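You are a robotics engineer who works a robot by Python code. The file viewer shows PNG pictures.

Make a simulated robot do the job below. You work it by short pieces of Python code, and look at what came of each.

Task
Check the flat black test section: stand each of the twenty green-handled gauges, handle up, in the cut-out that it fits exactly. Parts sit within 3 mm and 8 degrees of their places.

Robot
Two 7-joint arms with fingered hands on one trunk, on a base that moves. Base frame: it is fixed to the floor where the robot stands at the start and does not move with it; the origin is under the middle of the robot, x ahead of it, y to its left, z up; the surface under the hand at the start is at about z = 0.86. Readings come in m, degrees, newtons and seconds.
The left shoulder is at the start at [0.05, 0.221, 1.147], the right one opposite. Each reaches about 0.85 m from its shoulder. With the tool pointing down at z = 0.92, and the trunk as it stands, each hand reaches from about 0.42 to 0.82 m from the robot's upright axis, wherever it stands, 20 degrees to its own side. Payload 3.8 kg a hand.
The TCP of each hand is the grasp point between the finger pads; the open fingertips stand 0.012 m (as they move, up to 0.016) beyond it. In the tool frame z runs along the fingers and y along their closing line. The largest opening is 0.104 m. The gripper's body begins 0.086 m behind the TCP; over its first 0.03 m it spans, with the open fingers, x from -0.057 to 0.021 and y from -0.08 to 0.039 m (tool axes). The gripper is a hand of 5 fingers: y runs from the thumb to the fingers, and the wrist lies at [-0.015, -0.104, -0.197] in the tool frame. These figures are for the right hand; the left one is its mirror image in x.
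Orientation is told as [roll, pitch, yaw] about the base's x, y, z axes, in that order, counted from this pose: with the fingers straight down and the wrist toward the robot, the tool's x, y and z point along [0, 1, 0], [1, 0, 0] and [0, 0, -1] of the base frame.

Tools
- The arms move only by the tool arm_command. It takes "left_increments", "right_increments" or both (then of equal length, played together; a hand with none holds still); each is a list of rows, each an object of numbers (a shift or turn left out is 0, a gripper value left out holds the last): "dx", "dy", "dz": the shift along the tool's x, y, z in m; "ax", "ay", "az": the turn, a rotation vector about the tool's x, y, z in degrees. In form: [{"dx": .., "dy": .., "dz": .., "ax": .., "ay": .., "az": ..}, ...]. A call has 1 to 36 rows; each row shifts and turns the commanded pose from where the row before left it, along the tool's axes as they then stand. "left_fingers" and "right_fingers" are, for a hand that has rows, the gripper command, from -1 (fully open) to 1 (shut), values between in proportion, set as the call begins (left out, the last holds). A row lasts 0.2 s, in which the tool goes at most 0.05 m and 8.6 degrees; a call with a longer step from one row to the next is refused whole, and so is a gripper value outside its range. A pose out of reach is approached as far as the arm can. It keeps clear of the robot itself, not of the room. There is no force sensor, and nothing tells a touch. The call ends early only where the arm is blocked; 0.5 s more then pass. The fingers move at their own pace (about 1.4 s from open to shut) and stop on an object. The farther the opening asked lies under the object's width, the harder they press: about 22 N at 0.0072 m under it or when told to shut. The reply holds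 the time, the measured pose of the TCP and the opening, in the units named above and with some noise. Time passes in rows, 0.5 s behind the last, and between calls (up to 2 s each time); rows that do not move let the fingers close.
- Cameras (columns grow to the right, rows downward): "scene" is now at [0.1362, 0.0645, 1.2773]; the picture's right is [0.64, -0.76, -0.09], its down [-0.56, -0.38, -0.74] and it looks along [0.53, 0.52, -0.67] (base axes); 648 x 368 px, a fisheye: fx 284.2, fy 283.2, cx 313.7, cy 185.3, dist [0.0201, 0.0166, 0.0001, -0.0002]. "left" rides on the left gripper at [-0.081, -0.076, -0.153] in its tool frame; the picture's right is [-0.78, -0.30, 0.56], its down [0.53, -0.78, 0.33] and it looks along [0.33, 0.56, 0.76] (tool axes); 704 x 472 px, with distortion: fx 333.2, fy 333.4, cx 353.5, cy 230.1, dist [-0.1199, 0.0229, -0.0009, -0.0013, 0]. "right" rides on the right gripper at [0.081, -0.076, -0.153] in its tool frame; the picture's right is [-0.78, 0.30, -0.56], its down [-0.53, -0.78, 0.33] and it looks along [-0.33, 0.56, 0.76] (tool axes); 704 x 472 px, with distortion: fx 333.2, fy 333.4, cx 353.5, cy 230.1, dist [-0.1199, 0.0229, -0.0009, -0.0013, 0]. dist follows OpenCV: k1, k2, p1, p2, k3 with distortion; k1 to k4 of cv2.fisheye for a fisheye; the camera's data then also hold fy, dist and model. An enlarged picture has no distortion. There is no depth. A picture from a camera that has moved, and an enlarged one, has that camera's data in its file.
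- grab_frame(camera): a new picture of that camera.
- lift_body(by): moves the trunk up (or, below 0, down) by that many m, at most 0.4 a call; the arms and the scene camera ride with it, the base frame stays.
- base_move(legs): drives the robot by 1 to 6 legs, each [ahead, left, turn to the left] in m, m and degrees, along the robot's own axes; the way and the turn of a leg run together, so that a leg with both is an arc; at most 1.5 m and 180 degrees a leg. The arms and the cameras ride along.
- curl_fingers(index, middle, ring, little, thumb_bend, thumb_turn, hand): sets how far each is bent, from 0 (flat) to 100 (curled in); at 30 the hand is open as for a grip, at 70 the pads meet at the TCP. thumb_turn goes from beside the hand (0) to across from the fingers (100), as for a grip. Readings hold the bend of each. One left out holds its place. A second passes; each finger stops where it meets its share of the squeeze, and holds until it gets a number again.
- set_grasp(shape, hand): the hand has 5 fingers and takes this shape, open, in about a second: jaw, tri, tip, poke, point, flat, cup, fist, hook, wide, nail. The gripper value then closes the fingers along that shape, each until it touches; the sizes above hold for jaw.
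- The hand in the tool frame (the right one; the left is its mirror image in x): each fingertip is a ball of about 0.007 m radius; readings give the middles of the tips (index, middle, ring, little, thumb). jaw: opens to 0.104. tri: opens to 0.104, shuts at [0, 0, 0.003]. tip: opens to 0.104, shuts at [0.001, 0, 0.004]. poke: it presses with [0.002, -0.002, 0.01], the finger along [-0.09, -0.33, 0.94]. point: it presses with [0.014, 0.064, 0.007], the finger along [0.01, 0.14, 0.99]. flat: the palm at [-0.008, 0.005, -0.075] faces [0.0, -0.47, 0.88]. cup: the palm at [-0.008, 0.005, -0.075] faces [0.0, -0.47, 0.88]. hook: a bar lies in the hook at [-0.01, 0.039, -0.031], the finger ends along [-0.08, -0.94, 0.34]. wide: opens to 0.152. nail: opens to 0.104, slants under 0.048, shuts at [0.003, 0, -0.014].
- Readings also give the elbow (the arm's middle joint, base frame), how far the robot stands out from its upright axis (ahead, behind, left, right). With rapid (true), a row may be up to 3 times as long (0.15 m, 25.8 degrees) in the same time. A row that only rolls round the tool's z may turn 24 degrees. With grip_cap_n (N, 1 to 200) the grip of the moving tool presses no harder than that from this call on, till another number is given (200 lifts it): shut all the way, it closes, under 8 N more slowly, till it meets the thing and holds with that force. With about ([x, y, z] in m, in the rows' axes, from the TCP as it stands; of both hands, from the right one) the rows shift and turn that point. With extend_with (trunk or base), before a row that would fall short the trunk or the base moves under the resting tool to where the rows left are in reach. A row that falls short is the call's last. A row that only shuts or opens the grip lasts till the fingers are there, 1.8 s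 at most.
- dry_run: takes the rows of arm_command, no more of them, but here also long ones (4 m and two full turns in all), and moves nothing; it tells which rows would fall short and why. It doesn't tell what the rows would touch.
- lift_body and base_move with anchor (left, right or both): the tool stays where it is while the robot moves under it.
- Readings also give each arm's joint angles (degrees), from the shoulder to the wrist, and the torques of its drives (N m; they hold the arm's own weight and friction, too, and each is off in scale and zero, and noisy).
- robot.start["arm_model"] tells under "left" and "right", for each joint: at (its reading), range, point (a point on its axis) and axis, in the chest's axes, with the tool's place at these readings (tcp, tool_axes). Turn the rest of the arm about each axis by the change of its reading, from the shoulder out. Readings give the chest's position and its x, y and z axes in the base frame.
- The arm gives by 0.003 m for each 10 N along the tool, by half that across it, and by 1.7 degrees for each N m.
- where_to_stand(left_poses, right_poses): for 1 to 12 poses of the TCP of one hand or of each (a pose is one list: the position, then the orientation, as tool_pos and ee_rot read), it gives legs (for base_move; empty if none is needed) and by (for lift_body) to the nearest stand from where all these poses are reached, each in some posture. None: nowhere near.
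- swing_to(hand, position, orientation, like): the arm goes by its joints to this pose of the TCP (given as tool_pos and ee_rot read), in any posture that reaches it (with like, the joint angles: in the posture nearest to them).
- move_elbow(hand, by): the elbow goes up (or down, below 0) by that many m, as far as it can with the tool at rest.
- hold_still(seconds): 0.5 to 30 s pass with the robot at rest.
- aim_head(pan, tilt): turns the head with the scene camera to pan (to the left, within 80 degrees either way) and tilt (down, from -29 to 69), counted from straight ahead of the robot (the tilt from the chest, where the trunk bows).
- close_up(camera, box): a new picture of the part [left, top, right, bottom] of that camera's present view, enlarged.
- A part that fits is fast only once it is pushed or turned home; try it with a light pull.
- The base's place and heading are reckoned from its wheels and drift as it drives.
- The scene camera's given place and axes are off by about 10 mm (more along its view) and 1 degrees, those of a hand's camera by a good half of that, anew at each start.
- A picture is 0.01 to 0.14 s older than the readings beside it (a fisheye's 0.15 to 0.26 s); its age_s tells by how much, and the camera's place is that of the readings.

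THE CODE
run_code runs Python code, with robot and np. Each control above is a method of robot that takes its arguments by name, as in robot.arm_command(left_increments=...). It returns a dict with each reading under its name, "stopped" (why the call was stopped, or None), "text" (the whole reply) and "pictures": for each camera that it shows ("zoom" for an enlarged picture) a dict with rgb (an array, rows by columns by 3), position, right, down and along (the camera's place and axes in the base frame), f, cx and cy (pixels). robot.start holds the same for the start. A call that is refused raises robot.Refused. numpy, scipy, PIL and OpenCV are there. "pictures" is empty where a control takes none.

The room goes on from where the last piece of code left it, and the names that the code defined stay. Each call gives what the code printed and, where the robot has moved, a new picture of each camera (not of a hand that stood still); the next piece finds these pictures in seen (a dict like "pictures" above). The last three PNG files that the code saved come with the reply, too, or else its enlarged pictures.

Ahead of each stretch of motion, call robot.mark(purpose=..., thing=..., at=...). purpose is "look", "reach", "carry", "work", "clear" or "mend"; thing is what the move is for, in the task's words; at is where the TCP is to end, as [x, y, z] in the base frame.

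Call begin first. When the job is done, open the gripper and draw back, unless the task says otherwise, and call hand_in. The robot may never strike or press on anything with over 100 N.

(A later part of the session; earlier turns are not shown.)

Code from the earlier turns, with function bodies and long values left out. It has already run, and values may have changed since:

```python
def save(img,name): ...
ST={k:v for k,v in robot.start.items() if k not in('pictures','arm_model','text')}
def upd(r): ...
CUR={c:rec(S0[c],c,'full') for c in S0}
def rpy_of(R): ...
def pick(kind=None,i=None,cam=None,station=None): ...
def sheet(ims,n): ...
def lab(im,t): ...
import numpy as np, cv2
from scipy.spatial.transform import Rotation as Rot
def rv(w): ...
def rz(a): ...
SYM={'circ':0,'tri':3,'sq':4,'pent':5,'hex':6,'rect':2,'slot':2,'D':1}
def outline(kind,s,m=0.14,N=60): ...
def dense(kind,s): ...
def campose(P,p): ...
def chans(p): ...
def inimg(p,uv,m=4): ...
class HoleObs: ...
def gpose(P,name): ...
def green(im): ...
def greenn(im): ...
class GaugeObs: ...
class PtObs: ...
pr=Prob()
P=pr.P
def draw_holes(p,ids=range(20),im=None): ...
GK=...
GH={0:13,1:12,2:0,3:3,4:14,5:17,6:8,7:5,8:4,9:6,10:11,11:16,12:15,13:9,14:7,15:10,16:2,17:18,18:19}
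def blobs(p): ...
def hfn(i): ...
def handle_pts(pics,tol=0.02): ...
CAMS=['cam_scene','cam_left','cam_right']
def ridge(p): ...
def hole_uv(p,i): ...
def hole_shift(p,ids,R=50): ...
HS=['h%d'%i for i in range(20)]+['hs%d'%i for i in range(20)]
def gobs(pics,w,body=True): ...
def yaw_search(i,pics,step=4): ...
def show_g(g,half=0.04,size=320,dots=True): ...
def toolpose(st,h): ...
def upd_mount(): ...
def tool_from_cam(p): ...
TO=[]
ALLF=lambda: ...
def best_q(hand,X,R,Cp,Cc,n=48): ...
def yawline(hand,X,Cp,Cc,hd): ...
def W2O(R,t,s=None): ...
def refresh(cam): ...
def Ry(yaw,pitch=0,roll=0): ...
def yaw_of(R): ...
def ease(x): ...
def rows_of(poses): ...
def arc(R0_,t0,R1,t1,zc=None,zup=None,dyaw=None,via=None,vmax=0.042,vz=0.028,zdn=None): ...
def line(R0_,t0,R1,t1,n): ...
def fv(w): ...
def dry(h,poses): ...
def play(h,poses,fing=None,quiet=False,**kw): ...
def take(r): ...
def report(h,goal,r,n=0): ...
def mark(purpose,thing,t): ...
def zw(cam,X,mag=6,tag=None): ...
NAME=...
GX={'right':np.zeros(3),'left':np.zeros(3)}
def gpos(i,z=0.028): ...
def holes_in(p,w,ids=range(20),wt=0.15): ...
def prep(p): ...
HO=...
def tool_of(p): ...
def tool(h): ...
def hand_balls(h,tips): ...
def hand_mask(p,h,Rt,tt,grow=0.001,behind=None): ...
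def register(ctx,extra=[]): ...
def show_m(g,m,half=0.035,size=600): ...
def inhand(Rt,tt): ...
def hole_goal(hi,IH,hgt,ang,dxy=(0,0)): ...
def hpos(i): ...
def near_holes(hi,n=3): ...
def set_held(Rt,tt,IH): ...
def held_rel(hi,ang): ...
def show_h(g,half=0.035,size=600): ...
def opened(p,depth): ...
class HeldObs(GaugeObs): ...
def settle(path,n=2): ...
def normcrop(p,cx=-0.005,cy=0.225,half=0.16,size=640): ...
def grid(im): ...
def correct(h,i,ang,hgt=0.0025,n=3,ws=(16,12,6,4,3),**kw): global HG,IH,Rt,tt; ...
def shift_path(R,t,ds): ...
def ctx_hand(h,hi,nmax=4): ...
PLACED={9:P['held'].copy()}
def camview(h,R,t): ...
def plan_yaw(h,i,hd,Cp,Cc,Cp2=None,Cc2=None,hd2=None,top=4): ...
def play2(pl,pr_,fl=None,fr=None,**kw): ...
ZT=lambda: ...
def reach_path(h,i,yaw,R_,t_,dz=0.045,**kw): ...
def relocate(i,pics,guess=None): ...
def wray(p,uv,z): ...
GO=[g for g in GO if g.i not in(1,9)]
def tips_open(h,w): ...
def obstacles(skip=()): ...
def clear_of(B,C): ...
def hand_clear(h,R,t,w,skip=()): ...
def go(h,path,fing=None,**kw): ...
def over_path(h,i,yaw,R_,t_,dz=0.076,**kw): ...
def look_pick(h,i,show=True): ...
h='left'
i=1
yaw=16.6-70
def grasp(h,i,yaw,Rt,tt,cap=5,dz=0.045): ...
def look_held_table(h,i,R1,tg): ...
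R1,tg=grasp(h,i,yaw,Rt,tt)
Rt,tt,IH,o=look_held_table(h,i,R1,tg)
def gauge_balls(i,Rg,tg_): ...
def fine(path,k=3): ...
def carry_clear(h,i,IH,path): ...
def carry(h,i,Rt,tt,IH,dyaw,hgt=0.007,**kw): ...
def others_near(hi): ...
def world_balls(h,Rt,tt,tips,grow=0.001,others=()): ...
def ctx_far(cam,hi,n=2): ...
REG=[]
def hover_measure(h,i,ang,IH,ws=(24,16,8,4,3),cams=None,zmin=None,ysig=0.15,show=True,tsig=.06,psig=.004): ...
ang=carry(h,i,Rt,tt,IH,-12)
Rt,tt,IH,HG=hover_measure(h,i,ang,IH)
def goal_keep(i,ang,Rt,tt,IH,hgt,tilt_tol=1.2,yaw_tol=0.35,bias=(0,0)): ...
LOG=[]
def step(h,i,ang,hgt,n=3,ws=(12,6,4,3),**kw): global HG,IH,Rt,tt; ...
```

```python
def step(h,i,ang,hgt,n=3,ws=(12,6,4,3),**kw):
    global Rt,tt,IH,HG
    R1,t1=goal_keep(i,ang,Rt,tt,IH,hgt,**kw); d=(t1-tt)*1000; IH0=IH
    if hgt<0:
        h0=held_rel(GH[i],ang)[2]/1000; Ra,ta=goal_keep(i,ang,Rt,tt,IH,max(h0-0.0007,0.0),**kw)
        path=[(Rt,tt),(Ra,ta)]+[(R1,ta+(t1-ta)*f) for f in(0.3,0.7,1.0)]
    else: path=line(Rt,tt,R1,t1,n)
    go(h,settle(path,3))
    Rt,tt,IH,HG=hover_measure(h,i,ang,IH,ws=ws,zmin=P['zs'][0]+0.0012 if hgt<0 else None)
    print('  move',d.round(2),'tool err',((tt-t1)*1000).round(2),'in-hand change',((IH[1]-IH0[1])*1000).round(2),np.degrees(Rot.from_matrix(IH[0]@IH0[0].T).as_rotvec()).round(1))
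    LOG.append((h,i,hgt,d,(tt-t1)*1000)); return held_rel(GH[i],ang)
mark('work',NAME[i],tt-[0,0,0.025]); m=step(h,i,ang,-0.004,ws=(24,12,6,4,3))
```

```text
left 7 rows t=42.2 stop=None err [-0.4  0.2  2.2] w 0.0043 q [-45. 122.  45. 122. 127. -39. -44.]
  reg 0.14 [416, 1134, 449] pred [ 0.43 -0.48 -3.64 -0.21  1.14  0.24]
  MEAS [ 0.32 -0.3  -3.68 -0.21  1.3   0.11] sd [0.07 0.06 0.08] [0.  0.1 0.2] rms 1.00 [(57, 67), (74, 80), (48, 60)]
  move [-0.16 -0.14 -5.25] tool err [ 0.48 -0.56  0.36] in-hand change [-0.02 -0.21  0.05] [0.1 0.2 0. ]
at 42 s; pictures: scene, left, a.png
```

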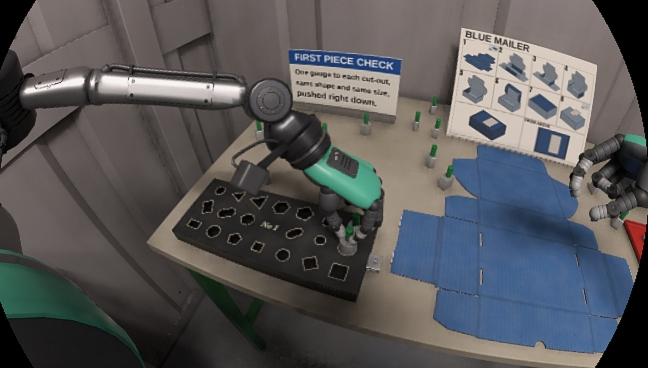

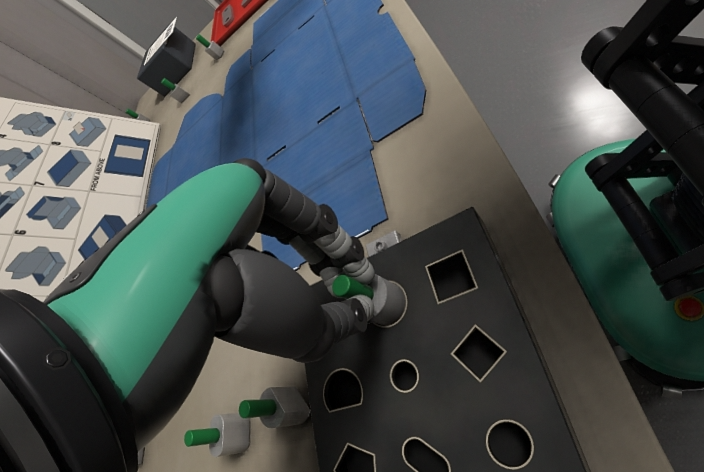

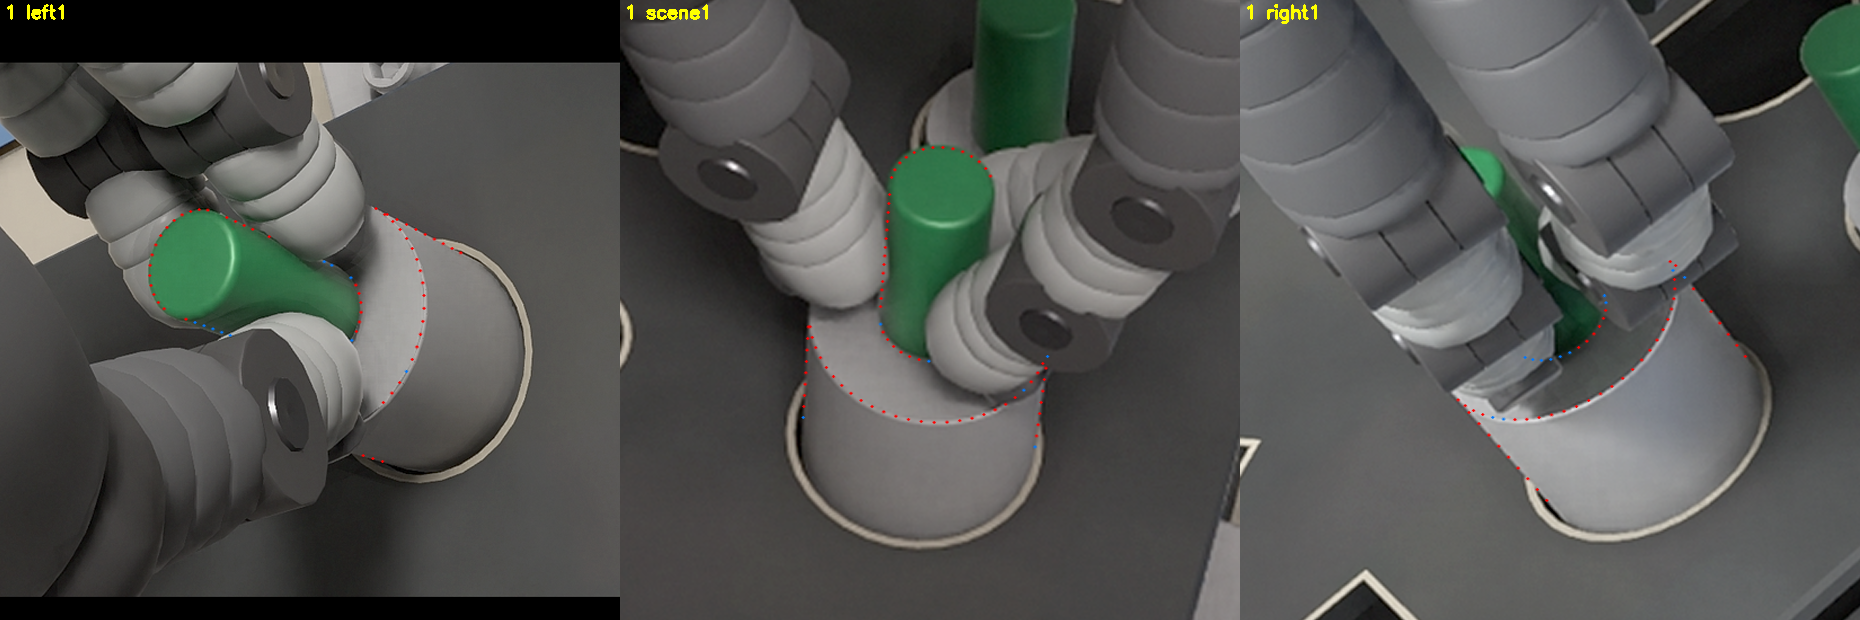

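```python
def finish(h,i,ang,w_open=0.026):
    global Rt,tt,HG
    hi=GH[i]; R1,t1=goal_keep(i,ang,Rt,tt,IH,-0.0247,tilt_tol=0.5,yaw_tol=0.8)
    go(h,line(Rt,tt,R1,t1,4))
    mark('clear',NAME[i],t1)
    r=upd(robot.arm_command(**{h+'_increments':[{'dx':0}],h+'_fingers':fv(w_open)})); take(r)
    seat(h,i,ang)
def seat(h,i,ang,cams=None):
    global Rt,tt,HG
    hi=GH[i]; cams=cams or (h,'scene'); ctx=ctx_hand(h,hi,3)
    for c in cams[1:]: ctx+=ctx_far(c,hi)
    N=register(ctx); REG.append(N); Rt,tt=tool(h)
    zs_=[zw(c,hpos(hi)+[0,0,0.015],4.5 if c==h else 6,('in',i)) for c in cams]; zs_=[z for z in zs_ if z is not None]
    pr.add('held',[P['h%d'%hi][0],P['h%d'%hi][1],P['zs'][0]-ZT()-0.024,ang,0,0],[.0003,.0003,.004,1e-9 if GK[i]=='circ' else .03,.015,.015])
    Bw=world_balls(h,Rt,tt,ST[h+'_fingertips'],others=others_near(hi))
    for w in(12,6,3):
        HG=[HeldObs(pr,p,i,GK[i],'held',w,Bw,P['zs'][0]+0.001) for p in zs_]; pr.solve(HG,['held'],it=3)
    m=held_rel(hi,ang); print('  SEAT',i,m.round(2),[(g.n,getattr(g,'nvis',0)) for g in HG],'t',ST['t']); PLACED[i]=P['held'].copy()
    save(np.hstack([show_h(g,0.04,500) for g in HG]),'a.png'); return m
finish(h,i,ang)
# refresh the calibration with the views gathered so far
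def recal():
    O=[g for N in REG for g in N if isinstance(g,HoleObs)]; byv={}
    for g in O: byv.setdefault(g.p['view'],{}).setdefault(g.i,g)
    O=[g for d in byv.values() for g in d.values()]
    base=HO+GO+TO; vs=list({g.p['view'] for g in O+base})
    pr.solve(base+O,CAMS+['sta0','zs','zt','gd']+HS+['g%d'%j for j in {g.i for g in GO}]+['gs%d'%j for j in {g.i for g in GO}]+vs+['sta%d'%s for s in {g.p['station'] for g in O} if s>1],it=3)
    for k in CAMS+['zs','zt']: print(k,P[k],pr.sd[k])
    print('rms',pr.rms,len(O))
```

```text
left 4 rows t=43.3 stop=None err [-0.6  1.2  0.4] w 0.0043 q [-48. 122.  45. 121. 127. -37. -46.]
  SEAT 1 [ -0.28   0.55 -24.11   0.     0.21   0.14] [(72, 92), (90, 97)] t 45.0
at 45 s; pictures: scene, left, a.png
```

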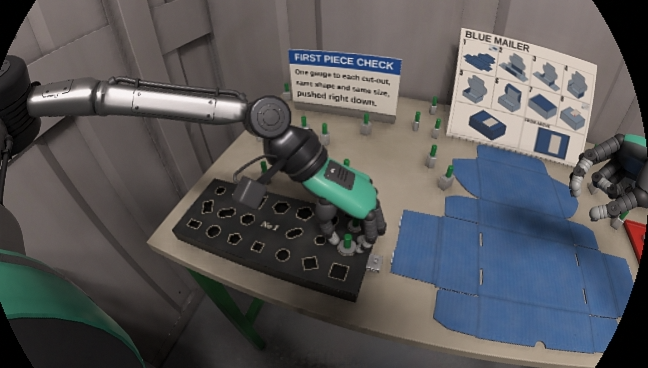

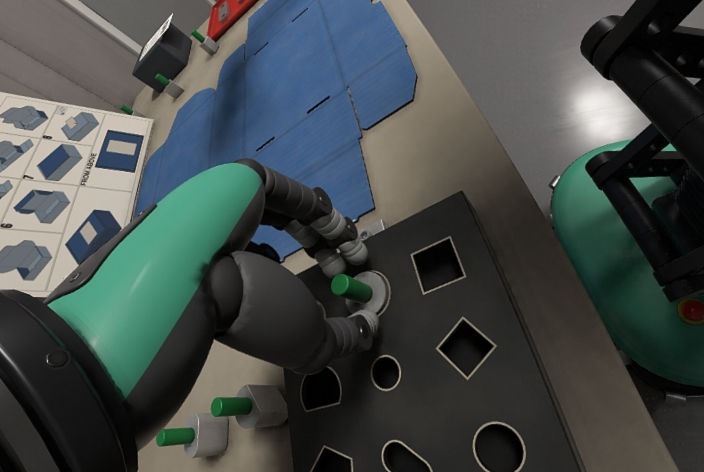

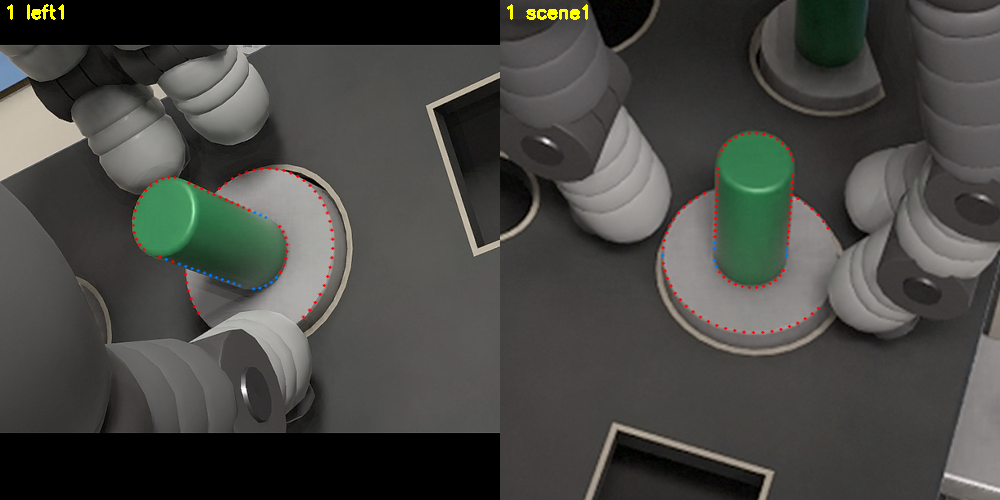

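```python
recal()
def try_plan(h,i,y1,dy,R_=None,t_=None):
    if R_ is None: R_,t_=tool(h)
    hi=GH[i]; zc=ZT()+0.123; A=gpos(i,0.045); Hh=hpos(hi)+[0,0,0.021]; R1=Ry(y1); R2=Ry(y1+dy)
    up=lambda t:np.r_[t[:2],max(zc,t[2])]
    poses=[(R_,t_),(R_,up(t_)),(R1,up(A)),(R1,A),(R1,up(A)),(R2,up(Hh)),(R2,Hh)]
    return robot.dry_run(**{h+'_increments':rows_of(poses)})['text']
def dturn(i):
    if GK[i]=='circ': return 0
    per=360/SYM[GK[i]]; return (np.degrees(P['h%d'%GH[i]][2]-P['g%d'%i][3])+per/2)%per-per/2
for y in(20,10,0,-10): print(y,round(dturn(7)),round(hand_clear('left',Ry(16.6+y),gpos(7,.045),0.026,(7,))[0]*1000,1),try_plan('left',7,16.6+y,dturn(7))[:330])
```

```text
cam_scene [-0.0031 -0.0013 -0.0058 -0.0119 -0.0051  0.0107  0.    ] [0.0004 0.0008 0.0007 0.0004 0.0005 0.0005 0.    ]
cam_left [-0.0093 -0.0005 -0.0114  0.0015  0.001   0.0007  0.    ] [0.0008 0.0007 0.0009 0.0004 0.0004 0.0005 0.    ]
cam_right [ 0.007  -0.001  -0.005  -0.0056 -0.0014  0.0064  0.    ] [0.0006 0.0007 0.0009 0.0005 0.0005 0.0005 0.    ]
zs [0.89] [0.0005]
zt [0.8621] [0.0005]
rms 0.48629968883856123 121
20 -121 26.5 every row is in reach
left fingertips at the last pose, as now bent (base frame): [[0.163, 0.549, 0.907], [0.18, 0.551, 0.907], [0.194, 0.579, 0.966], [0.205, 0.582, 0.973], [0.168, 0.591, 0.908]]
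10 -121 27.8 every row is in reach
left fingertips at the last pose, as now bent (base frame): [[0.159, 0.551, 0.907], [0.176, 0.549, 0.907], [0.195, 0.575, 0.966], [0.207, 0.576, 0.973], [0.172, 0.591, 0.908]]
0 -121 26.2 every row is in reach
left fingertips at the last pose, as now bent (base frame): [[0.156, 0.553, 0.907], [0.173, 0.548, 0.907], [0.196, 0.57, 0.966], [0.207, 0.569, 0.973], [0.175, 0.59, 0.908]]
-10 -121 25.6 every row is in reach
left fingertips at the last pose, as now bent (base frame): [[0.153, 0.555, 0.907], [0.169, 0.548, 0.907], [0.196, 0.566, 0.966], [0.206, 0.563, 0.973], [0.179, 0.589, 0.908]]
at 45 s; pictures: scene
```

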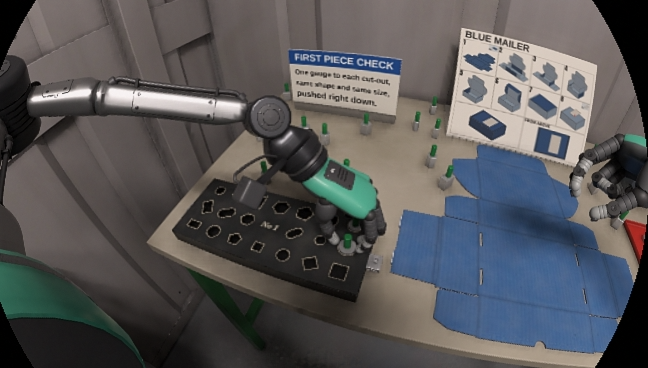

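```python
def fetch(h,i,yaw,w=0.026,**kw):
    global Rt,tt,IH
    Rt,tt=tool(h); path=settle(over_path(h,i,yaw,Rt,tt,**kw),1)
    c=min(hand_clear(h,R,t,w) for R,t in fine(path)); cg=hand_clear(h,Ry(yaw),gpos(i,0.045),w,(i,))
    print('reach gauge',i,'clearance on the way %.1f (g%d), at the grasp %.1f (g%d)'%(c[0]*1000,c[1],cg[0]*1000,cg[1])); assert c[0]>0.001 and cg[0]>0.003
    mark('reach',NAME[i],gpos(i,0.045)); go(h,path,fv(w))
    Rt,tt,o=look_pick(h,i,False); assert o.n>0.55*o.nvis and pr.rms<1.3
    R1,tg=grasp(h,i,yaw,Rt,tt)
    Rt,tt,IH,o2=look_held_table(h,i,R1,tg); save(np.hstack([show_h(o,0.04,450),show_h(o2,0.04,450)]),'p.png')
    assert ST[h+'_width']>0.001 and o2.n>0.5*o2.nvis
def misfit(i,ang):
    """how far the gauge's lower outline sticks out of its own centred outline, mm"""
    g=P['held']; hi=GH[i]; o,n=outline(GK[i],P['gs%d'%i],0.0,120); a=g[3] if GK[i]!='circ' else ang
    X=o@rz(a)[:2,:2].T+g[:2]-P['h%d'%hi][:2]; o0=o@rz(ang)[:2,:2].T; n0=n@rz(ang)[:2,:2].T
    return ((X[:,None]-o0[None])*n0[None]).sum(2).max()*1000
def insert(h,i,ang,tol=0.38):
    m=held_rel(GH[i],ang)
    for k in range(3):
        if k>0 and misfit(i,ang)<tol or (k==0 and misfit(i,ang)<0.25 and m[2]<3): break
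        big=abs(m[3])>3 or np.hypot(m[4],m[5])>2.5
        m=step(h,i,ang,(0.0025 if big else 0.0015) if k==0 else max(0.0008,min(0.0015,m[2]/1000-0.0005)),n=4 if big else 3 if k==0 else 2); print('  misfit %.2f'%misfit(i,ang))
    mark('work',NAME[i],tt-[0,0,0.025]); m=step(h,i,ang,-0.004,ws=(24,12,6,4,3))
    assert m[2]<-2.6 and np.hypot(m[4],m[5])<3,'not entered'
h='left'; i=7
fetch(h,i,16.6+10); ang=carry(h,i,Rt,tt,IH,dturn(i),hgt=0.005)
Rt,tt,IH,HG=hover_measure(h,i,ang,IH); print(misfit(i,ang))
```

```text
reach gauge 7 clearance on the way 5.3 (g1), at the grasp 27.8 (g6)
  left 23 rows t=50.0 stop=None err [-0.8 -2.7 -0.3] w 0.0248 q [-45. 136.  47. 120.  65. -59.  92.]
  handle in tool frame [ 0.2  1.4 34.6] view [-0.6 -1.   0.2 -1.5  0.5  1. ] rms 0.70 148 / 165
  left 4 rows t=51.3 stop=None err [ 1.3 -0.6 -0.9] w 0.0248 q [-48. 137.  45. 119.  60. -57.  96.]
  shut t 52.6 0.0 [[-0.0089, 0.0025, 0.0036], [0.0073, 0.0084, 0.0038]] [0.0014, -0.0124, 0.0034] [68.0, 69.0, 96.0, 97.0, 68.0, 100.0]
  moved by grip [-1.7  0.3  0.4] [-2.9 -0.1  0.4] handle in tool [ 1.1 -1.1  3.6] rms 0.80 87 / 99
Traceback (most recent call last):
  File "code49", line 26, in <module>
    fetch(h,i,16.6+10); ang=carry(h,i,Rt,tt,IH,dturn(i),hgt=0.005)
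    ~~~~~^^^^^^^^^^^^^
  File "code49", line 11, in fetch
    assert ST[h+'_width']>0.001 and o2.n>0.5*o2.nvis
           ^^^^^^^^^^^^^^^^^^^^^^^^^^^^^^^^^^^^^^^^^
AssertionError
at 53 s; pictures: scene, left, p.png
```

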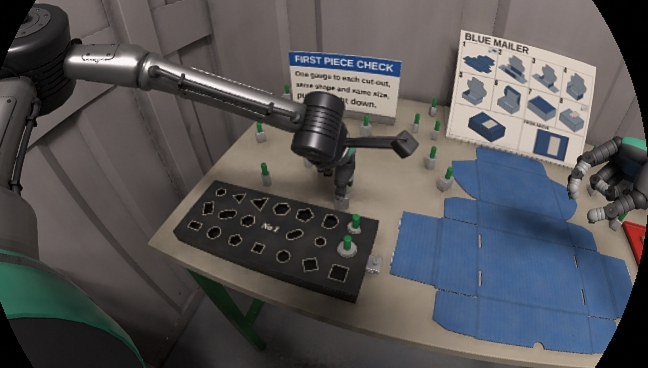

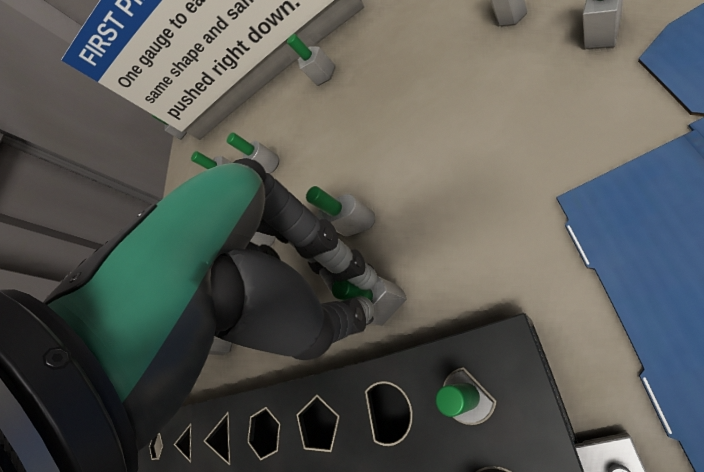

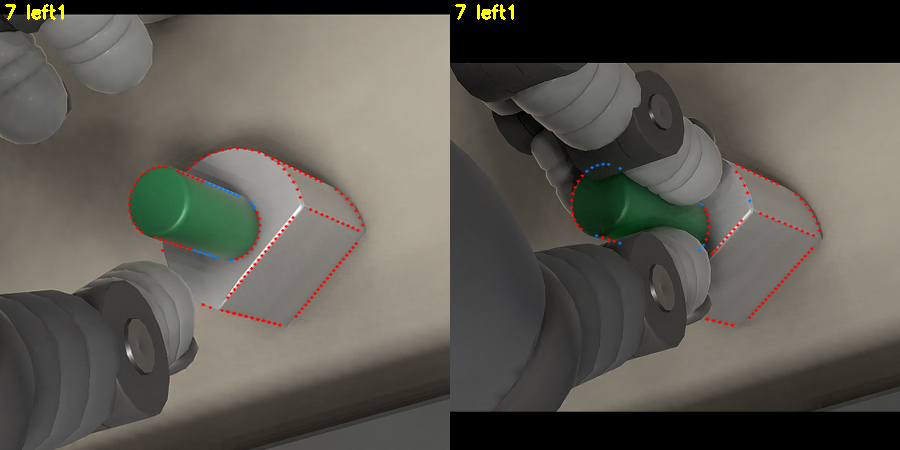

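```python
def fetch(h,i,yaw,w=0.026,**kw):
    global Rt,tt,IH
    Rt,tt=tool(h); path=settle(over_path(h,i,yaw,Rt,tt,**kw),1)
    c=min(hand_clear(h,R,t,w) for R,t in fine(path)); cg=hand_clear(h,Ry(yaw),gpos(i,0.045),w,(i,))
    print('reach gauge',i,'clearance on the way %.1f (g%d), at the grasp %.1f (g%d)'%(c[0]*1000,c[1],cg[0]*1000,cg[1])); assert c[0]>0.001 and cg[0]>0.003
    mark('reach',NAME[i],gpos(i,0.045)); go(h,path,fv(w))
    take_it(h,i,yaw)
def take_it(h,i,yaw):
    global Rt,tt,IH
    Rt,tt,o=look_pick(h,i,False); assert o.n>0.55*o.nvis and pr.rms<1.3
    R1,tg=grasp(h,i,yaw,Rt,tt)
    Rt,tt,IH,o2=look_held_table(h,i,R1,tg); save(np.hstack([show_h(o,0.04,450),show_h(o2,0.04,450)]),'p.png')
    assert o2.n>0.5*o2.nvis and np.abs((IH[1]+IH[0]@[0,0,0.041])[:2]).max()<0.005
ang=carry(h,i,Rt,tt,IH,dturn(i),hgt=0.005)
Rt,tt,IH,HG=hover_measure(h,i,ang,IH); print(misfit(i,ang),ST['left_fingertips'])
```

```text
carry: yaw 27 -> -92, clearance 21.8 mm to gauge 9
  left 31 rows t=59.1 stop=None err [1.  1.4 0.3] w 0.0021 q [-56. 128.  55.  99. 142. -65. -82.]
  reg 0.13 [847, 1460, 949] pred [0.92 1.38 4.82 0.06 0.35 0.24]
  MEAS [ 2.23  1.03  3.23  7.14  3.74 -0.5 ] sd [0.04 0.04 0.05] [0.2 0.1 0.1] rms 0.95 [(86, 100), (71, 81), (74, 88)]
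2.4529847182031626 [[-0.0089, 0.0053, 0.0038], [0.0088, 0.0095, 0.0041], [0.0252, -0.0051, -0.0647], [0.0374, -0.0061, -0.0699], [0.0012, -0.0096, 0.0025]]
at 59 s; pictures: scene, left, a.png
```

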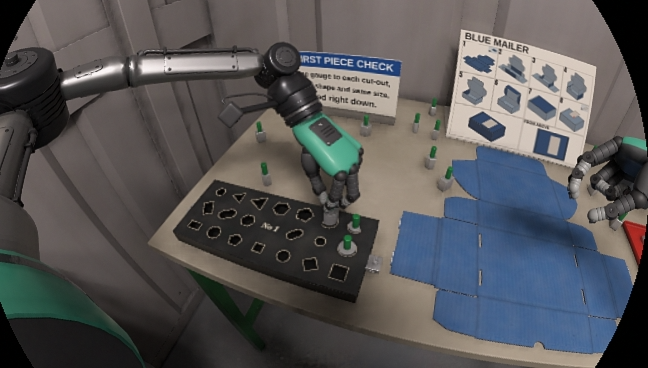

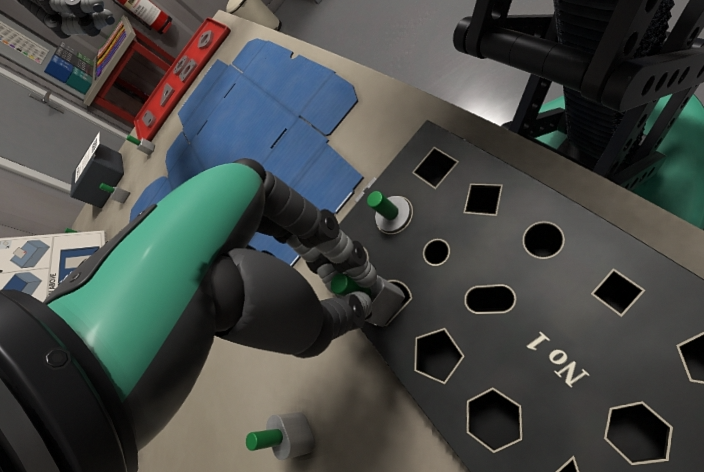

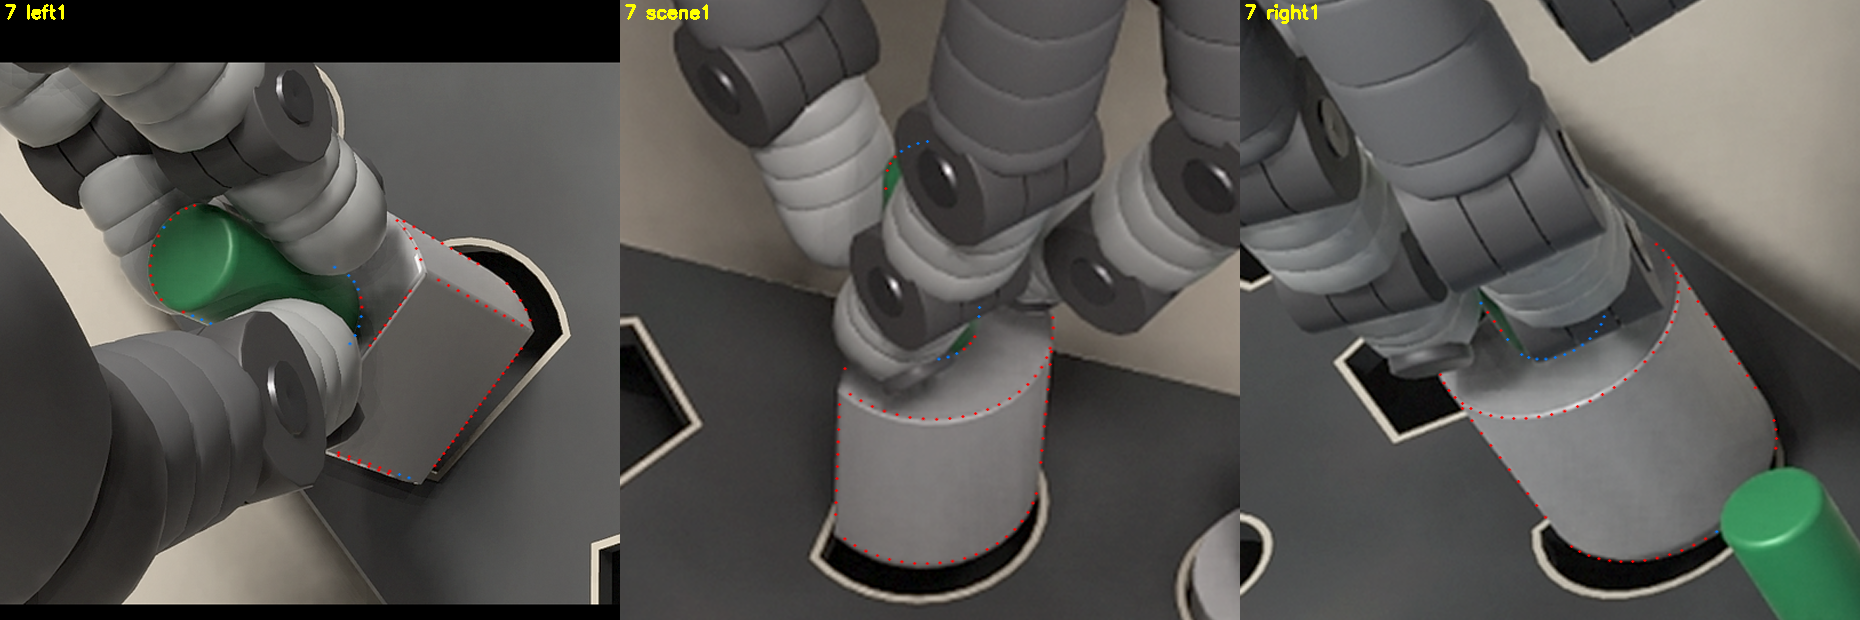

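```python
insert(h,i,ang); print(ST['left_fingertips'])
```

```text
left 7 rows t=60.5 stop=None err [ 0.3 -1.2  1.4] w 0.0021 q [-60. 129.  58.  94. 146. -72. -91.]
  reg 0.13 [858, 1457, 948] pred [ 0.67 -0.34  2.7  -0.36  0.07 -0.06]
  MEAS [ 0.84  0.07  2.98 -0.05  0.6  -0.42] sd [0.04 0.04 0.04] [0.3 0.1 0.1] rms 0.90 [(89, 102), (72, 79), (77, 94)]
  move [-1.56  2.19 -0.74] tool err [ 0.63 -0.39  0.2 ] in-hand change [ 0.1  -0.41 -0.31] [ 0.6  0.3 -0.3]
  misfit 0.85
  left 5 rows t=61.6 stop=None err [-0.7  0.5 -1.6] w 0.0021 q [-60. 129.  58.  94. 146. -71. -91.]
  reg 0.13 [854, 1454, 926] pred [-0.31 -0.12  1.1  -0.02  0.6  -0.41]
  MEAS [-0.23  0.02  1.31  0.13  0.78 -0.67] sd [0.04 0.04 0.05] [0.3 0.1 0.1] rms 0.96 [(82, 98), (69, 78), (65, 93)]
  move [-0.84 -0.07 -1.48] tool err [-0.31 -0.13 -0.4 ] in-hand change [ 0.06 -0.14 -0.22] [ 0.2  0.2 -0.1]
  misfit 0.23
  left 7 rows t=63.1 stop=None err [-0.7  1.1 -0.4] w 0.0021 q [-60. 129.  57.  94. 145. -71. -91.]
  reg 0.14 [845, 1454, 918] pred [-0.39 -0.3  -3.75  0.12  0.79 -0.69]
  MEAS [-0.56 -0.09 -4.14  0.88  1.16 -0.24] sd [0.07 0.11 0.08] [0.5 0.2 0.2] rms 0.96 [(58, 70), (50, 55), (52, 73)]
  move [ 0.28  0.03 -5.31] tool err [-0.45 -0.36  0.25] in-hand change [-0.19 -0.21  0.38] [ 0.3 -0.4 -0.8]
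[[-0.0089, 0.0053, 0.0038], [0.0088, 0.0095, 0.0041], [0.0252, -0.0051, -0.0647], [0.0374, -0.0061, -0.0699], [0.0012, -0.0096, 0.0025]]
at 63 s; pictures: scene, left, a.png
```

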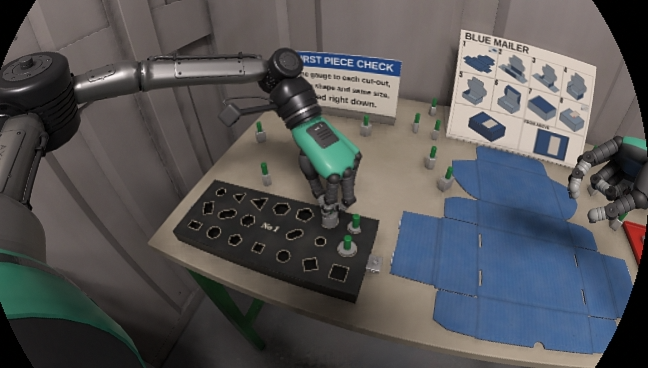

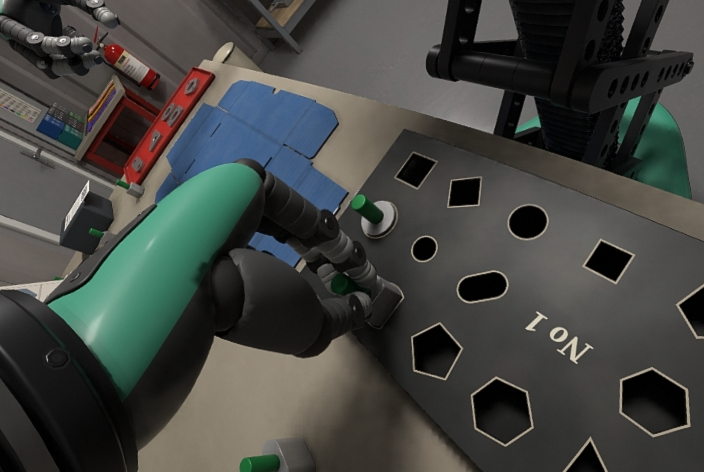

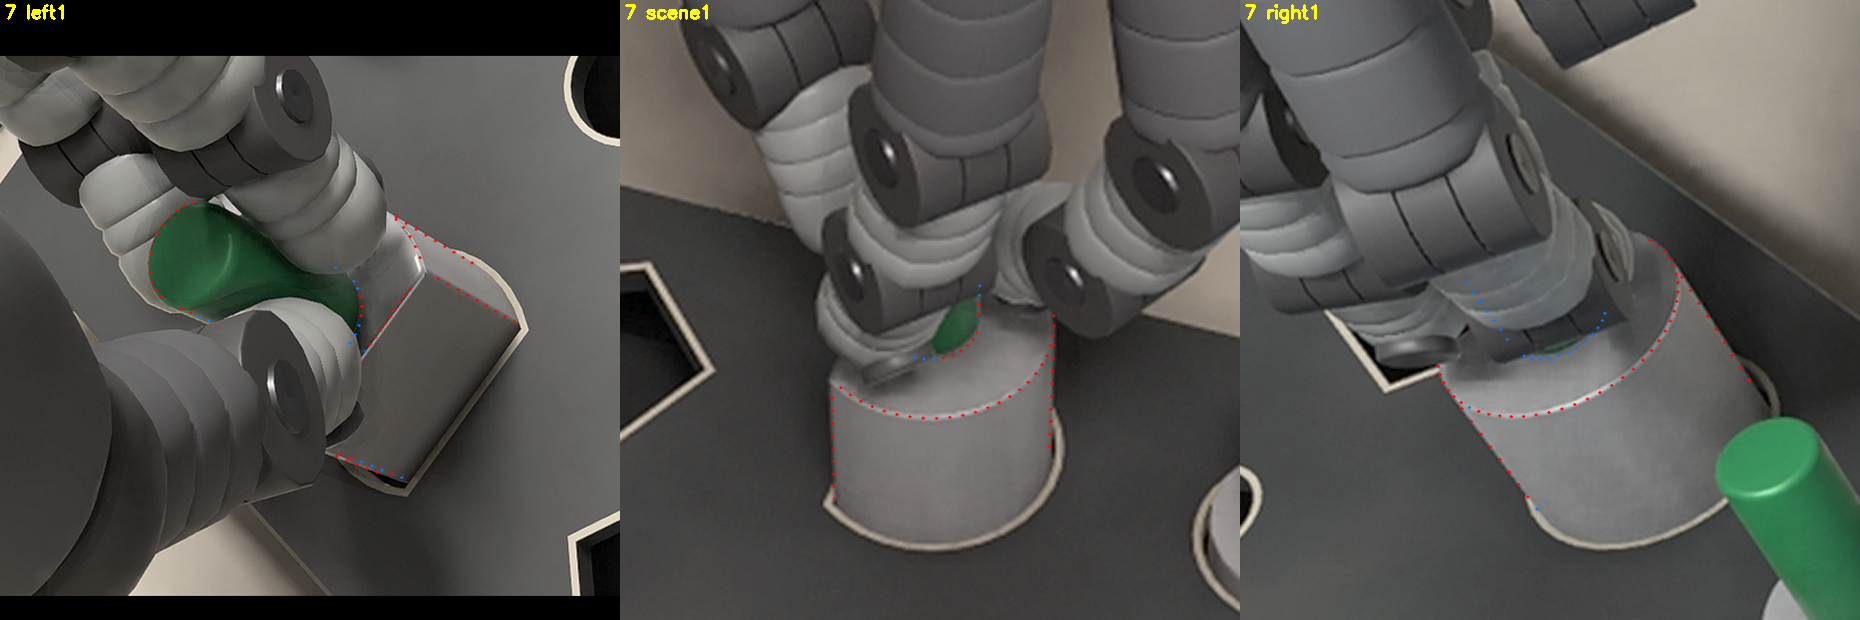

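```python
def finish(h,i,ang,w_open=0.024):
    global Rt,tt,HG
    hi=GH[i]; R1,t1=goal_keep(i,ang,Rt,tt,IH,-0.0247,tilt_tol=0.5,yaw_tol=1.0)
    while w_open>0.0165 and hand_clear(h,R1,t1,w_open,(i,))[0]<0.003: w_open-=0.002
    print('  release opening',round(w_open,3),'clearance',hand_clear(h,R1,t1,w_open,(i,)))
    go(h,line(Rt,tt,R1,t1,4))
    mark('clear',NAME[i],t1)
    r=upd(robot.arm_command(**{h+'_increments':[{'dx':0}],h+'_fingers':fv(w_open)})); take(r)
    m=seat(h,i,ang); assert m[2]<-23.3
finish(h,i,ang)
for j,y,d in((5,-75,-20),(2,-75,None),(6,-80,None)):
    d=dturn(j) if d is None else d; print(j,y,round(d),round(hand_clear('left',Ry(16.6+y),gpos(j,.045),0.026,(j,))[0]*1000,1),try_plan('left',j,16.6+y,d).split('\n')[0][:330])
```

```text
release opening 0.024 clearance (np.float64(0.01149088040814884), 9)
  left 4 rows t=64.4 stop=None err [-0.1 -0.2  1.2] w 0.0027 q [-63. 129.  57.  93. 146. -70. -94.]
  SEAT 7 [ -0.15   0.14 -23.89  -1.9    0.53  -0.08] [(73, 91), (45, 45)] t 65.9
5 -75 -20 47.5 every row is in reach
2 -75 -5 60.2 every row is in reach
6 -80 38 56.2 every row is in reach
at 66 s; pictures: scene, left, a.png
```

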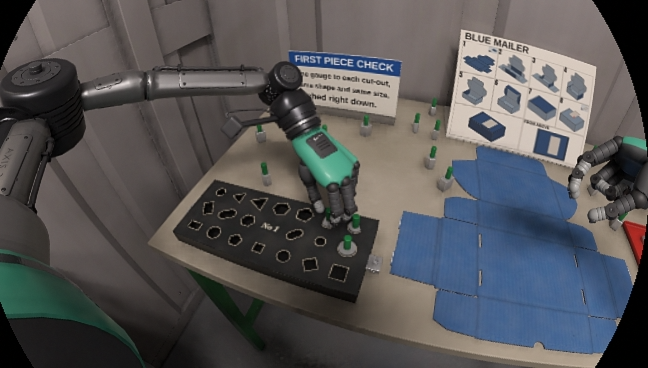

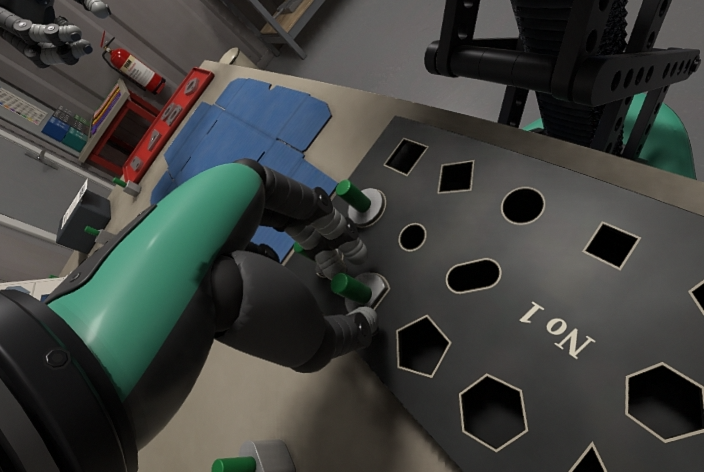

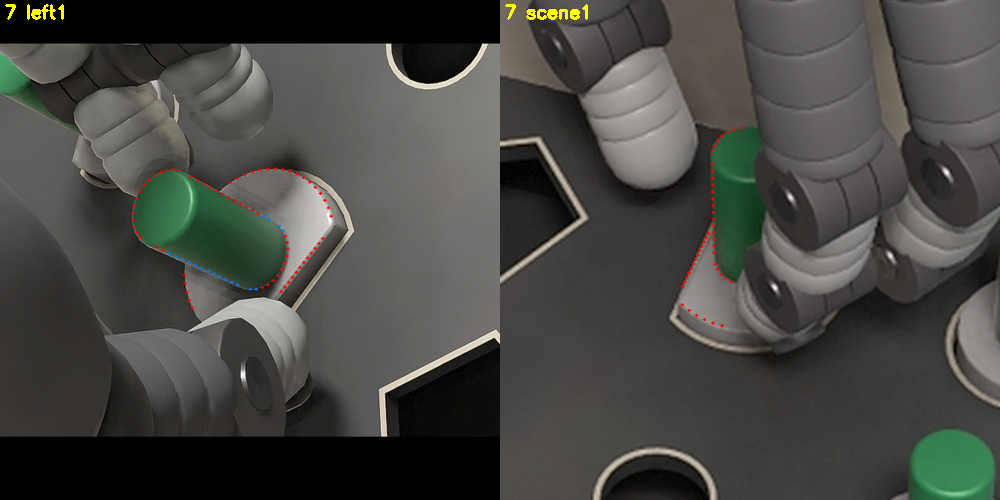

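```python
def fetch(h,i,yaw,w=0.024,**kw):
    global Rt,tt,IH
    Rt,tt=tool(h); path=settle(over_path(h,i,yaw,Rt,tt,**kw),1)
    c=min(hand_clear(h,R,t,w) for R,t in fine(path)); cg=hand_clear(h,Ry(yaw),gpos(i,0.045),w,(i,))
    print('reach gauge',i,'clearance on the way %.1f (g%d), at the grasp %.1f (g%d)'%(c[0]*1000,c[1],cg[0]*1000,cg[1])); assert c[0]>0.0 and cg[0]>0.003
    mark('reach',NAME[i],gpos(i,0.045)); go(h,path,fv(w) if abs(ST[h+'_width']-w)>0.0035 else None)
    take_it(h,i,yaw)
def bring(h,i,dy):
    global Rt,tt,IH,HG,ang
    ang=carry(h,i,Rt,tt,IH,dy,hgt=0.005); Rt,tt,IH,HG=hover_measure(h,i,ang,IH); print('  misfit %.2f'%misfit(i,ang))
    assert all(g.n>0.55*g.nvis for g in HG[:1]) and pr.rms<1.25
i=5; fetch(h,i,16.6-75); bring(h,i,-20); insert(h,i,ang)
```

```text
reach gauge 5 clearance on the way 5.4 (g7), at the grasp 47.5 (g4)
  left 14 rows t=69.0 stop=None err [-0.8  0.4  0.7] w 0.0234 q [-65. 137.  56.  59. 149. -65. -77.]
  handle in tool frame [ 0.6  1.  35.1] view [ 0.6  0.2 -0.6  0.3  0.4  0.4] rms 0.82 134 / 147
  left 4 rows t=70.2 stop=None err [-1.7  0.1  0.1] w 0.0234 q [-68. 138.  52.  59. 153. -62. -82.]
  shut t 71.7 0.0038 [[-0.0087, 0.0081, 0.0045], [0.0088, 0.0064, 0.0038]] [-0.0006, -0.012, 0.0027] [69.0, 69.0, 98.0, 99.0, 67.0, 100.0]
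  moved by grip [-1.2 -0.2  0.4] [0.  0.5 1.4] handle in tool [-0.5  0.4  3.7] rms 0.55 92 / 100
  carry: yaw -58 -> -78, clearance 48.0 mm to gauge 4
  left 17 rows t=75.2 stop=None err [0.3 0.2 0.4] w 0.0037 q [-37. 100.  40. 125. 126. -61. -65.]
  reg 0.16 [294, 1148, 659] pred [ 0.43 -0.44  5.66  0.39 -0.13  0.06]
  MEAS [ 0.15 -0.45  5.28  0.39 -0.09  0.9 ] sd [0.03 0.03 0.04] [0.  0.1 0.1] rms 0.59 [(81, 100), (75, 77), (61, 86)]
  misfit 0.47
  left 6 rows t=76.9 stop=None err [-0.   0.9 -0.2] w 0.0021 q [-37. 100.  40. 125. 126. -60. -66.]
  reg 0.16 [278, 1139, 646] pred [ 0.67 -0.3   2.09  0.41 -0.04  0.86]
  MEAS [1.42 1.65 1.92 0.41 2.69 0.17] sd [0.04 0.03 0.05] [0.  0.1 0.1] rms 1.09 [(92, 106), (56, 77), (67, 86)]
  move [-0.15  0.45 -3.78] tool err [ 0.63 -0.34  0.59] in-hand change [ 1.13 -1.75  0.16] [2.5 1.2 0.1]
  misfit 2.17
  left 7 rows t=78.3 stop=None err [ 0.3  0.6 -0. ] w 0.0016 q [-38.  99.  40. 124. 129. -60. -68.]
  reg 0.17 [283, 1140, 627] pred [ 0.07 -0.21  1.53  0.38 -0.09  0.28]
  MEAS [ 1.86  1.23  1.61  0.38  2.64 -2.23] sd [0.03 0.03 0.04] [0.  0.1 0.1] rms 0.54 [(83, 104), (64, 67), (73, 88)]
  move [-1.55  0.48 -0.49] tool err [ 0.29 -0.13  0.11] in-hand change [ 2.05 -1.03 -0.13] [2.1 3.  0.2]
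  misfit 2.23
  left 7 rows t=79.8 stop=None err [-2.9  1.1 -0.5] w 0.0026 q [-39. 100.  40. 122. 133. -61. -71.]
  reg 0.17 [269, 1150, 635] pred [ 0.34  0.19  1.44  0.32  0.13 -0.19]
  MEAS [ 1.75  1.1   1.57  0.32  1.6  -2.48] sd [0.03 0.03 0.04] [0.  0.1 0.1] rms 0.64 [(86, 101), (66, 70), (79, 89)]
  move [-0.1   0.85 -0.48] tool err [0.19 0.09 0.33] in-hand change [ 1.57 -0.58 -0.24] [1.  2.5 0.2]
  misfit 2.07
  left 7 rows t=81.3 stop=None err [-1.1 -0.   0.7] w 0.0032 q [-41. 102.  39. 119. 136. -62. -72.]
  reg 0.17 [247, 1153, 603] pred [-0.14 -0.64 -1.7   0.34  0.1  -0.08]
  MEAS [ 1.85  1.07  1.23  0.34  3.03 -4.96] sd [0.04 0.04 0.06] [0.  0.1 0.1] rms 0.70 [(75, 83), (41, 44), (45, 60)]
  move [ 0.19  0.16 -5.57] tool err [-0.21 -0.72  2.31] in-hand change [ 2.06 -0.87 -3.23] [1.9 5.3 0.5]
Traceback (most recent call last):
  File "code53", line 13, in <module>
    i=5; fetch(h,i,16.6-75); bring(h,i,-20); insert(h,i,ang)
                                             ~~~~~~^^^^^^^^^
  File "code49", line 24, in insert
    assert m[2]<-2.6 and np.hypot(m[4],m[5])<3,'not entered'
           ^^^^^^^^^^^^^^^^^^^^^^^^^^^^^^^^^^^
AssertionError: not entered
at 81 s; pictures: scene, left, p.png, a.png
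```

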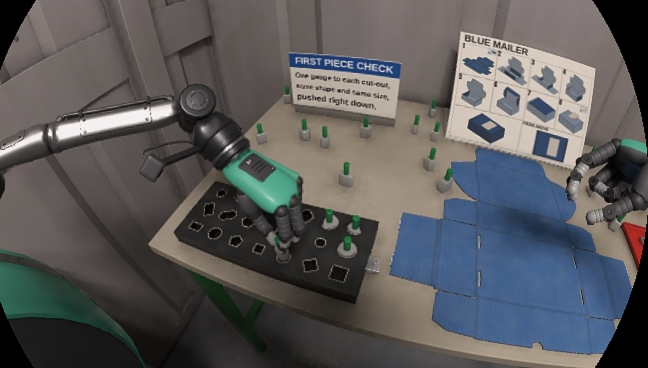

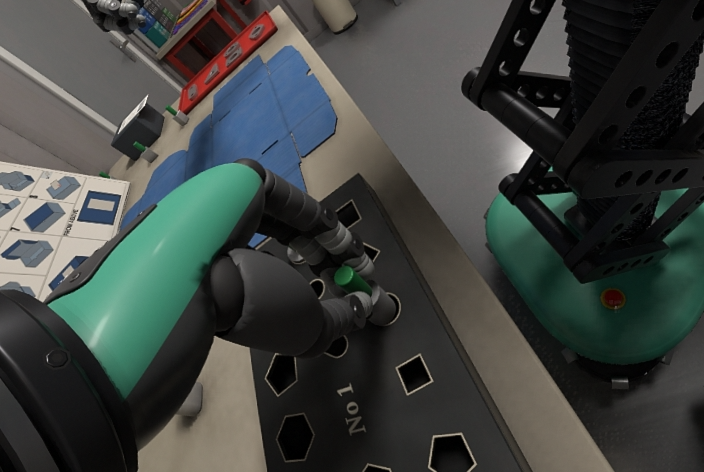

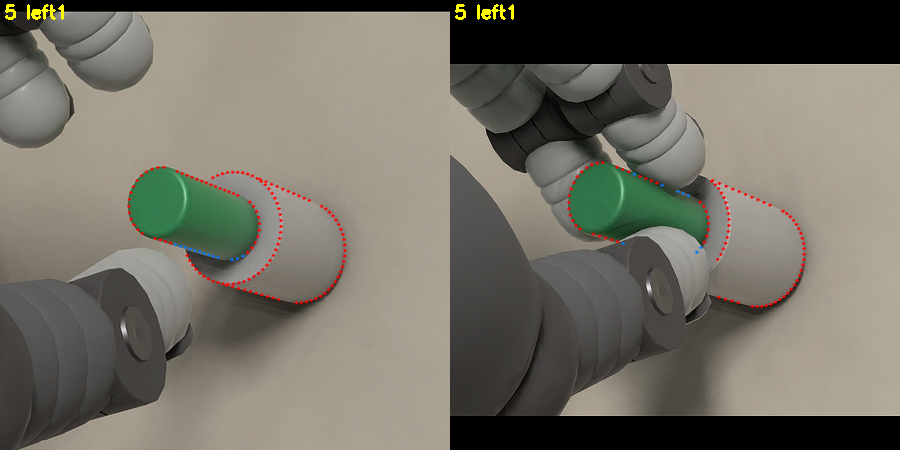

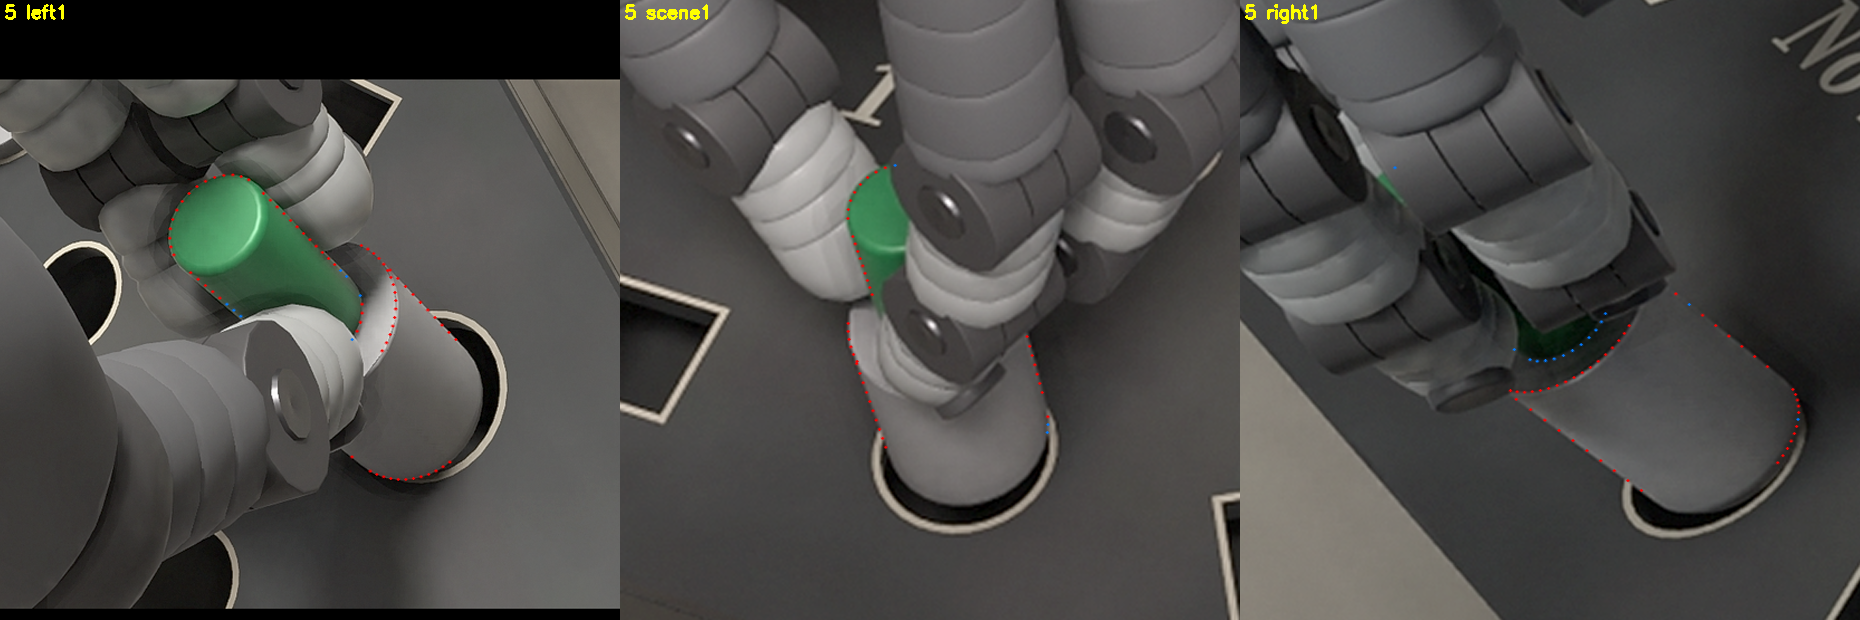

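```python
ps=pick('held',5,'left'); ims=[]
for p in ps:
    print(p['st']['t'],p['st']['left_fingertips'][:2],p['st']['left_fingertips'][4],p['st']['left_bend'])
    ims.append(lab(grid(normcrop(p,cx=0.005)),p['st']['t']))
save(sheet(ims,3),'a.png'); print(rpy_of(Rt))
```

```text
71.7 [[-0.0087, 0.0081, 0.0045], [0.0088, 0.0064, 0.0038]] [-0.0006, -0.012, 0.0027] [69.0, 69.0, 98.0, 99.0, 67.0, 100.0]
75.2 [[-0.0087, 0.0081, 0.0045], [0.0088, 0.0064, 0.0038]] [0.0003, -0.0115, 0.0034] [70.0, 70.0, 100.0, 100.0, 68.0, 100.0]
76.9 [[-0.0087, 0.0081, 0.0045], [0.009, 0.0081, 0.0034]] [0.0011, -0.0119, 0.0024] [69.0, 69.0, 100.0, 100.0, 68.0, 100.0]
78.3 [[-0.0087, 0.0081, 0.0045], [0.0088, 0.0066, 0.004]] [0.0011, -0.0119, 0.0024] [68.0, 69.0, 100.0, 100.0, 68.0, 100.0]
79.8 [[-0.0087, 0.0081, 0.0045], [0.0088, 0.0066, 0.004]] [0.0003, -0.0109, 0.003] [68.0, 70.0, 100.0, 100.0, 68.0, 100.0]
81.3 [[-0.0104, 0.0091, 0.0037], [0.0077, 0.0073, 0.0045]] [-0.0002, -0.0099, 0.0031] [68.0, 70.0, 100.0, 100.0, 68.0, 100.0]
[ -4.5939  -7.0446 -77.5589]
at 81 s; pictures: a.png
```

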